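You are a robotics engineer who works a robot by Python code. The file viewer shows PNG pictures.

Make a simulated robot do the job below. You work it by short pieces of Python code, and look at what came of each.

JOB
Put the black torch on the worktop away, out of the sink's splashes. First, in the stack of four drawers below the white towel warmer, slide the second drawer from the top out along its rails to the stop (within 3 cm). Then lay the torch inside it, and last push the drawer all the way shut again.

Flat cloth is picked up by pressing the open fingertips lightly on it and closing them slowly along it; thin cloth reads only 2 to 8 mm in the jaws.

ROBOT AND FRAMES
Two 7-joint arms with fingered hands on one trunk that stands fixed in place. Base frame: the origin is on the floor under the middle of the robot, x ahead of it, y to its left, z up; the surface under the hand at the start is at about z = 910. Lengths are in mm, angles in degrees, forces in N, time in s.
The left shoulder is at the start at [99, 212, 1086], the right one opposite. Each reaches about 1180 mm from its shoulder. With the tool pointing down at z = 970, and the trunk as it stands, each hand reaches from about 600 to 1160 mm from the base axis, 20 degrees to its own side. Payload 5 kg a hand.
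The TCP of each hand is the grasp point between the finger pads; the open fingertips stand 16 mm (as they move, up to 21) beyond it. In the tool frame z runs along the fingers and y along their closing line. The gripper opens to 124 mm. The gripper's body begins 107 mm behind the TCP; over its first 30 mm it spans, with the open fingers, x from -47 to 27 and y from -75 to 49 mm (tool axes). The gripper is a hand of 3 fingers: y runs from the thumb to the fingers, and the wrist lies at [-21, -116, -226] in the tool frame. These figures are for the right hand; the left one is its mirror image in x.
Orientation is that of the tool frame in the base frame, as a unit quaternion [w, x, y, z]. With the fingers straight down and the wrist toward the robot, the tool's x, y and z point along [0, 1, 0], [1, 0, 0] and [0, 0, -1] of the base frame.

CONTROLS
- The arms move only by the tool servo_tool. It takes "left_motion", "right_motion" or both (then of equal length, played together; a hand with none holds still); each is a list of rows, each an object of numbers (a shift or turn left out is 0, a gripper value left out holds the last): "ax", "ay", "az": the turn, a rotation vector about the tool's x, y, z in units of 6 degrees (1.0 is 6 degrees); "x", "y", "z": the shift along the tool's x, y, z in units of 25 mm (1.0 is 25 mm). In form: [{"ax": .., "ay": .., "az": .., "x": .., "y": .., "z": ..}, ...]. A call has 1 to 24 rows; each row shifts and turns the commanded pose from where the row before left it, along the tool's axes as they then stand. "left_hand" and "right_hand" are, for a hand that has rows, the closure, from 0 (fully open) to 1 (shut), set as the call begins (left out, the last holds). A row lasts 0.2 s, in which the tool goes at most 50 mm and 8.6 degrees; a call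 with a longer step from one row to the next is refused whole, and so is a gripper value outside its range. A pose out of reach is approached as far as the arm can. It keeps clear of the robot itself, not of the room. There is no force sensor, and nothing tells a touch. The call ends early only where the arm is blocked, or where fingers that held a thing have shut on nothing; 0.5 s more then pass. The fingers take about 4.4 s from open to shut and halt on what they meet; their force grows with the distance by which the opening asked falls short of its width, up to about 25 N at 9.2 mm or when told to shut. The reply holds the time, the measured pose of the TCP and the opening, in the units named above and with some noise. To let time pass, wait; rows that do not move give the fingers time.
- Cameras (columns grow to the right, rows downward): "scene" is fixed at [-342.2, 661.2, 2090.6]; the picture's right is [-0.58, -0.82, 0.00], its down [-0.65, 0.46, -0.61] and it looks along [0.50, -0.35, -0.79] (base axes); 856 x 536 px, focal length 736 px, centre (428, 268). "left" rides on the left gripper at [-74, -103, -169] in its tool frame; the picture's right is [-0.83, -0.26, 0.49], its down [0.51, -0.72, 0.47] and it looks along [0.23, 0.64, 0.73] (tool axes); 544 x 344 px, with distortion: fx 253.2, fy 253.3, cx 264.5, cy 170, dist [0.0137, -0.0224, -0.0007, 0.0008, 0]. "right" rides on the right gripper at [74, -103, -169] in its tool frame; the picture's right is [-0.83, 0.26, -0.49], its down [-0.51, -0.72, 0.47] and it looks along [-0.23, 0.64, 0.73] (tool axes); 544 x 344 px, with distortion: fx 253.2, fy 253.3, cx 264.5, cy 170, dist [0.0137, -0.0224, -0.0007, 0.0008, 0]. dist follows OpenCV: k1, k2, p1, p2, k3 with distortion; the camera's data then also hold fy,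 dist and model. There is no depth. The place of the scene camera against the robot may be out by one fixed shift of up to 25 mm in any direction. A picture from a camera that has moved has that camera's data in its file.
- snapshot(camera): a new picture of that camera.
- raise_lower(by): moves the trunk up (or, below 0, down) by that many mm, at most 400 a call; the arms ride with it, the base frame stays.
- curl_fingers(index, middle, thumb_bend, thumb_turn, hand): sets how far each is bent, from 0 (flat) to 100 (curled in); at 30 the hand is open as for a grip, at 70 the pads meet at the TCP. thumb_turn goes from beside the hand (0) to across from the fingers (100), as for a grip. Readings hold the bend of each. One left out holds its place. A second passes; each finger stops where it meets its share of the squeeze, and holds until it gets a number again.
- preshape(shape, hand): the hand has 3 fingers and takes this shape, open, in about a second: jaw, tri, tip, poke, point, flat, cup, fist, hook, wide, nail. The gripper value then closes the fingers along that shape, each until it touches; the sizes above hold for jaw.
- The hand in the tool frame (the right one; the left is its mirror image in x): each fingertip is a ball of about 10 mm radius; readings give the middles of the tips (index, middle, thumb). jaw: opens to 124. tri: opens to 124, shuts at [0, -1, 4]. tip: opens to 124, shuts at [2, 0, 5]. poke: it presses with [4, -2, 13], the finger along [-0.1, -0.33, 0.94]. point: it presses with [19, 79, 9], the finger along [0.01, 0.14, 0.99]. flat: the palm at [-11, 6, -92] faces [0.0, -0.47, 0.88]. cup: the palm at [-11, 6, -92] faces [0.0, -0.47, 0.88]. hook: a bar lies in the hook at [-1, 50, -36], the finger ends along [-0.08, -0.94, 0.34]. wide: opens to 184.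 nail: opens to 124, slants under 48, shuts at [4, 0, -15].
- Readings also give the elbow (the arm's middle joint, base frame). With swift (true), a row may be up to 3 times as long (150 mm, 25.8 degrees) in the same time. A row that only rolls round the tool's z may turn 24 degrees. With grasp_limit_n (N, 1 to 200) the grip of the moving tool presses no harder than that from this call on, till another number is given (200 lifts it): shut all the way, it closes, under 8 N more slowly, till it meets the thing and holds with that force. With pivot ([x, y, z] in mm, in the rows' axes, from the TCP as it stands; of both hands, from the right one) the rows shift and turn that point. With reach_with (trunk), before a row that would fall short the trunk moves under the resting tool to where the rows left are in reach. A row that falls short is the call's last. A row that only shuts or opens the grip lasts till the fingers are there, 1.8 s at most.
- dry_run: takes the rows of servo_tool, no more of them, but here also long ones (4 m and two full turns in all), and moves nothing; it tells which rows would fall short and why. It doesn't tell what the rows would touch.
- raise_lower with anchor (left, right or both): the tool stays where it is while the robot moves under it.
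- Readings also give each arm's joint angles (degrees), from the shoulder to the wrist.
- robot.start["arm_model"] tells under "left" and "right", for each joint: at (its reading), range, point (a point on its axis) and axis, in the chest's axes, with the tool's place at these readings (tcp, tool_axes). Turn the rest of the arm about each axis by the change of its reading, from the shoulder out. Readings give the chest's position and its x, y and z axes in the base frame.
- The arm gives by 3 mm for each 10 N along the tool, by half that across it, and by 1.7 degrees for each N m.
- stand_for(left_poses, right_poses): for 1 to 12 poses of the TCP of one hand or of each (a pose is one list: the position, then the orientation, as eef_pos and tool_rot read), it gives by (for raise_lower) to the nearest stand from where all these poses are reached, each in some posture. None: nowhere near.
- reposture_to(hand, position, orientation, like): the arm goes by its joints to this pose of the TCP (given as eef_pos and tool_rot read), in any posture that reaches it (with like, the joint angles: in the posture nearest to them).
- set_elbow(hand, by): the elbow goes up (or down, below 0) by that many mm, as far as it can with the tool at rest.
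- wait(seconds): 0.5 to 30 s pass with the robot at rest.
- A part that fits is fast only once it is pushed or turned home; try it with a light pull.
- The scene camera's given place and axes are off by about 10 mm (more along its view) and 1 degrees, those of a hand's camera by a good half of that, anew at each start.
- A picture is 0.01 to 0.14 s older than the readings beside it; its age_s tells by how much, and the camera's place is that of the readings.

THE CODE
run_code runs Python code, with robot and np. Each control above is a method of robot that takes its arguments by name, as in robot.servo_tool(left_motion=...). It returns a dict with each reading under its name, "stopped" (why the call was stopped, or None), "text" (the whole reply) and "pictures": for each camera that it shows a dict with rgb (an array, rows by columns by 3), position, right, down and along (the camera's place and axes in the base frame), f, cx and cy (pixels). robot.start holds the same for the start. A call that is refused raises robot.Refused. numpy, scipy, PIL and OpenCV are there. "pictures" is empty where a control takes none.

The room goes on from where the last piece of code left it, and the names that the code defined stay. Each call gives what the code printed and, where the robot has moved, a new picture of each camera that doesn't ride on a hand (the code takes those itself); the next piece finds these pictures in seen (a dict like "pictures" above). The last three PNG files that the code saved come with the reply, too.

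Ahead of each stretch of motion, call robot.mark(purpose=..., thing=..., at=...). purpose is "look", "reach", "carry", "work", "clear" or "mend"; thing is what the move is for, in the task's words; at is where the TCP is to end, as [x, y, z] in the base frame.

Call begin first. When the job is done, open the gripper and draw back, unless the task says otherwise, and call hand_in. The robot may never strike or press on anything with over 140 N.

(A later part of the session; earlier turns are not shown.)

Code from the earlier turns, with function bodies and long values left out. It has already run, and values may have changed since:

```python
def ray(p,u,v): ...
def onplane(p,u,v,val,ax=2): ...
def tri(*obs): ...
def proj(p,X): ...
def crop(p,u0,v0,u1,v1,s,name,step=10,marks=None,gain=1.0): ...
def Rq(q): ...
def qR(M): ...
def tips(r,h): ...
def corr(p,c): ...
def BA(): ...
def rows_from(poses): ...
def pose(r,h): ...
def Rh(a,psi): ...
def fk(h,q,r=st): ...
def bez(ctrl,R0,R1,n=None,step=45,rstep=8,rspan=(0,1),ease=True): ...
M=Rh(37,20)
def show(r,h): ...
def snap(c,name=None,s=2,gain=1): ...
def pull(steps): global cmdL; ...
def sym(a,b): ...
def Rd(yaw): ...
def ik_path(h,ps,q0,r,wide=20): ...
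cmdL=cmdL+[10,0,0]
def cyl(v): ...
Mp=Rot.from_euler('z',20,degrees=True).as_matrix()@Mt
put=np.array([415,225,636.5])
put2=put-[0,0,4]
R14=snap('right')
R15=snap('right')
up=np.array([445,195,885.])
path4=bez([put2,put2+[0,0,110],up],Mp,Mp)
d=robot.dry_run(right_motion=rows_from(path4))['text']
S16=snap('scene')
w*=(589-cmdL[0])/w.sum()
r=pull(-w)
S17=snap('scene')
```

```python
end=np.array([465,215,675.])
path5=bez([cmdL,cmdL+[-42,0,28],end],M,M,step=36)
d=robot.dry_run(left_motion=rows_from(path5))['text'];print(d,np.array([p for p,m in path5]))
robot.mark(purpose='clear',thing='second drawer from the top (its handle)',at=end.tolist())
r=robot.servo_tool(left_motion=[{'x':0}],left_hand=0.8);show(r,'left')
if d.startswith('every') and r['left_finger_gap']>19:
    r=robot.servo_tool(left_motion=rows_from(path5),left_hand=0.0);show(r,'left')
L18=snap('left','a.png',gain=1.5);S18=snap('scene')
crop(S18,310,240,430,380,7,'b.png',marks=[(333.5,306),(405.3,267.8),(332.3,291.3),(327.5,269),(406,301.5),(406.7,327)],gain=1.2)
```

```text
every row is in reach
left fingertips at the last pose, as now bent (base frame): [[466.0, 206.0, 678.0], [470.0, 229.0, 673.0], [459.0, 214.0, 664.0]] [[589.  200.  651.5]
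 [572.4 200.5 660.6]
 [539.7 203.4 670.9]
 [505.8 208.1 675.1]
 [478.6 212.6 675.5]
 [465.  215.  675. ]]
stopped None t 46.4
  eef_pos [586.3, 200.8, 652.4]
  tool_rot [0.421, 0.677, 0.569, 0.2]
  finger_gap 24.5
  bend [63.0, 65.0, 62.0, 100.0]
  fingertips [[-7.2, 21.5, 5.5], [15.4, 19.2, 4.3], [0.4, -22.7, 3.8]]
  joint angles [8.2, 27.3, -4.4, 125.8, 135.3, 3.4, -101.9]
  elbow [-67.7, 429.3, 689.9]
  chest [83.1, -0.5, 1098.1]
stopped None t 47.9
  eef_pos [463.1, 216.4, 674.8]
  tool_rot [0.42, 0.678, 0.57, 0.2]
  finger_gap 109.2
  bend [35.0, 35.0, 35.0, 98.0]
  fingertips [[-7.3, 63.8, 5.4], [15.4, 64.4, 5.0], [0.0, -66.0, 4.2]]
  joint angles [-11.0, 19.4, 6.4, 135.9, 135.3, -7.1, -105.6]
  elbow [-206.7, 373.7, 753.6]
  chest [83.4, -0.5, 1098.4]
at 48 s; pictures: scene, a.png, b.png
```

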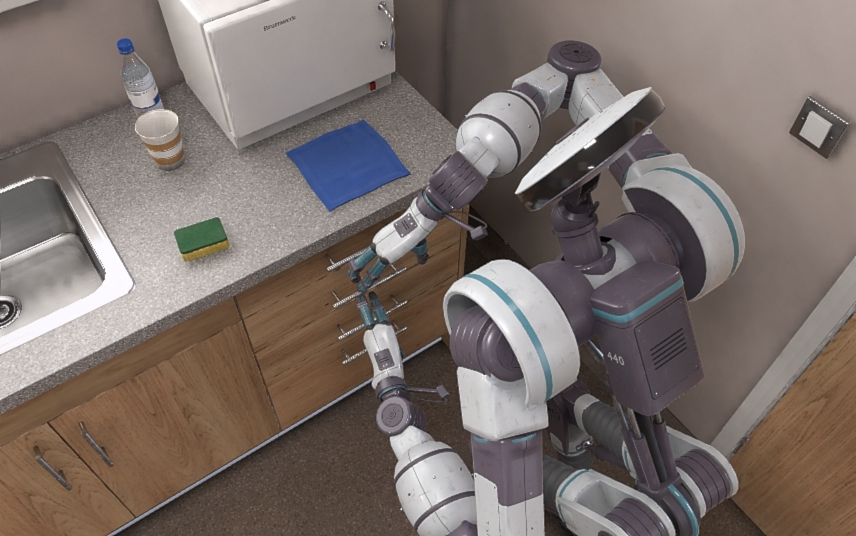

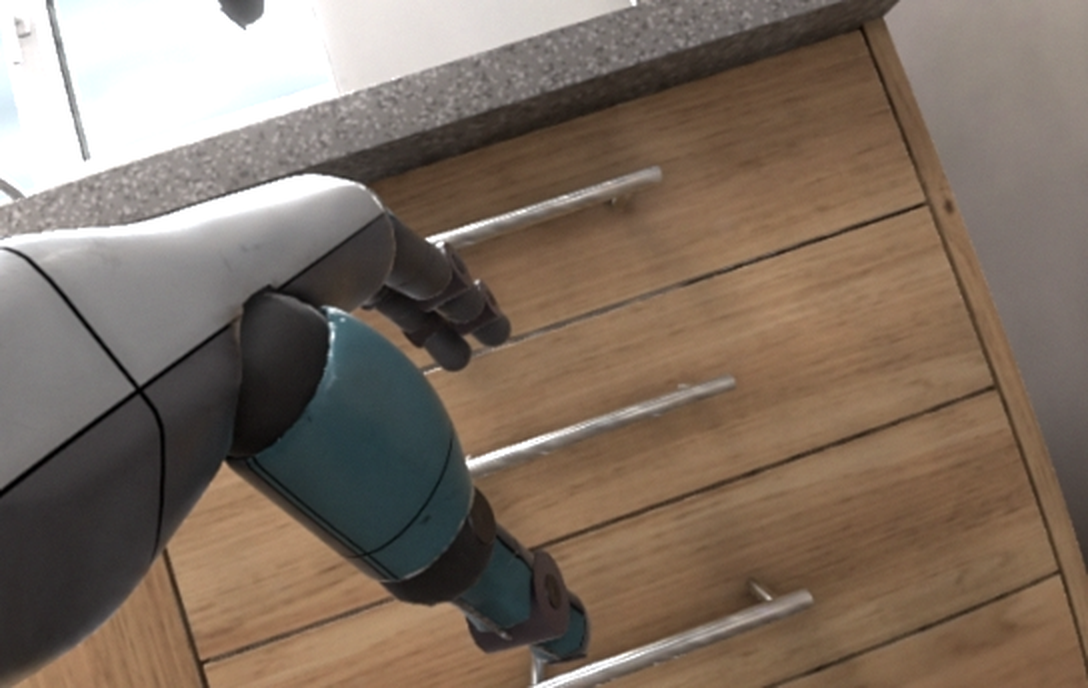

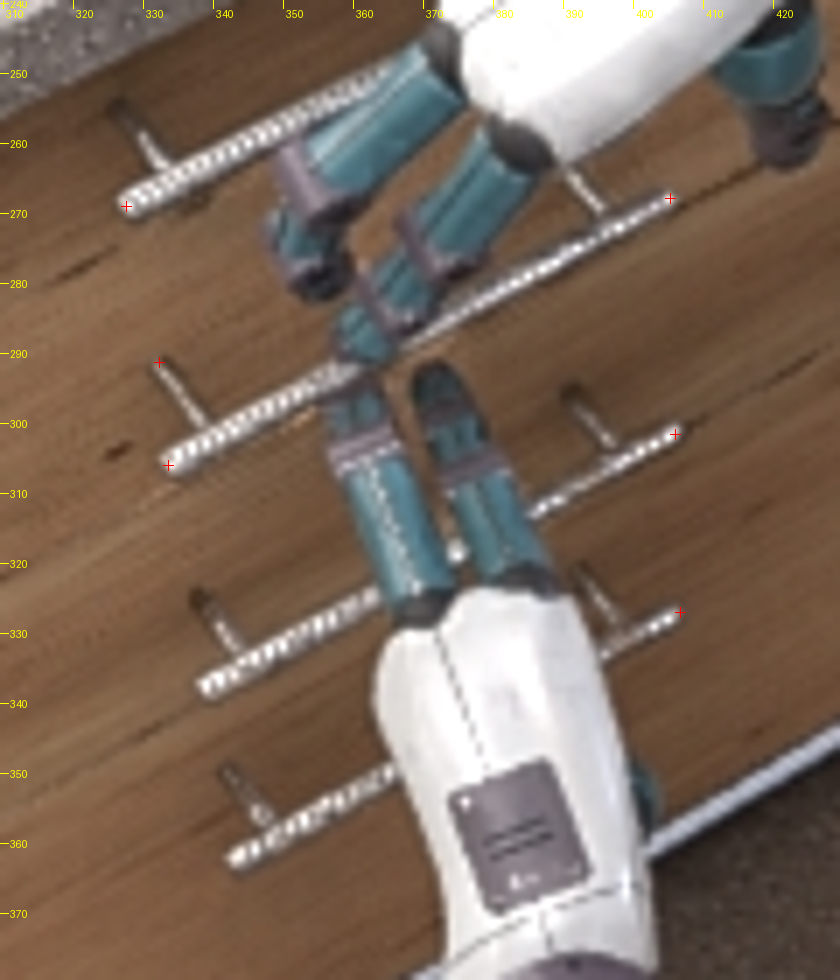

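Request:
hand_in()

```text
Handed in.
```

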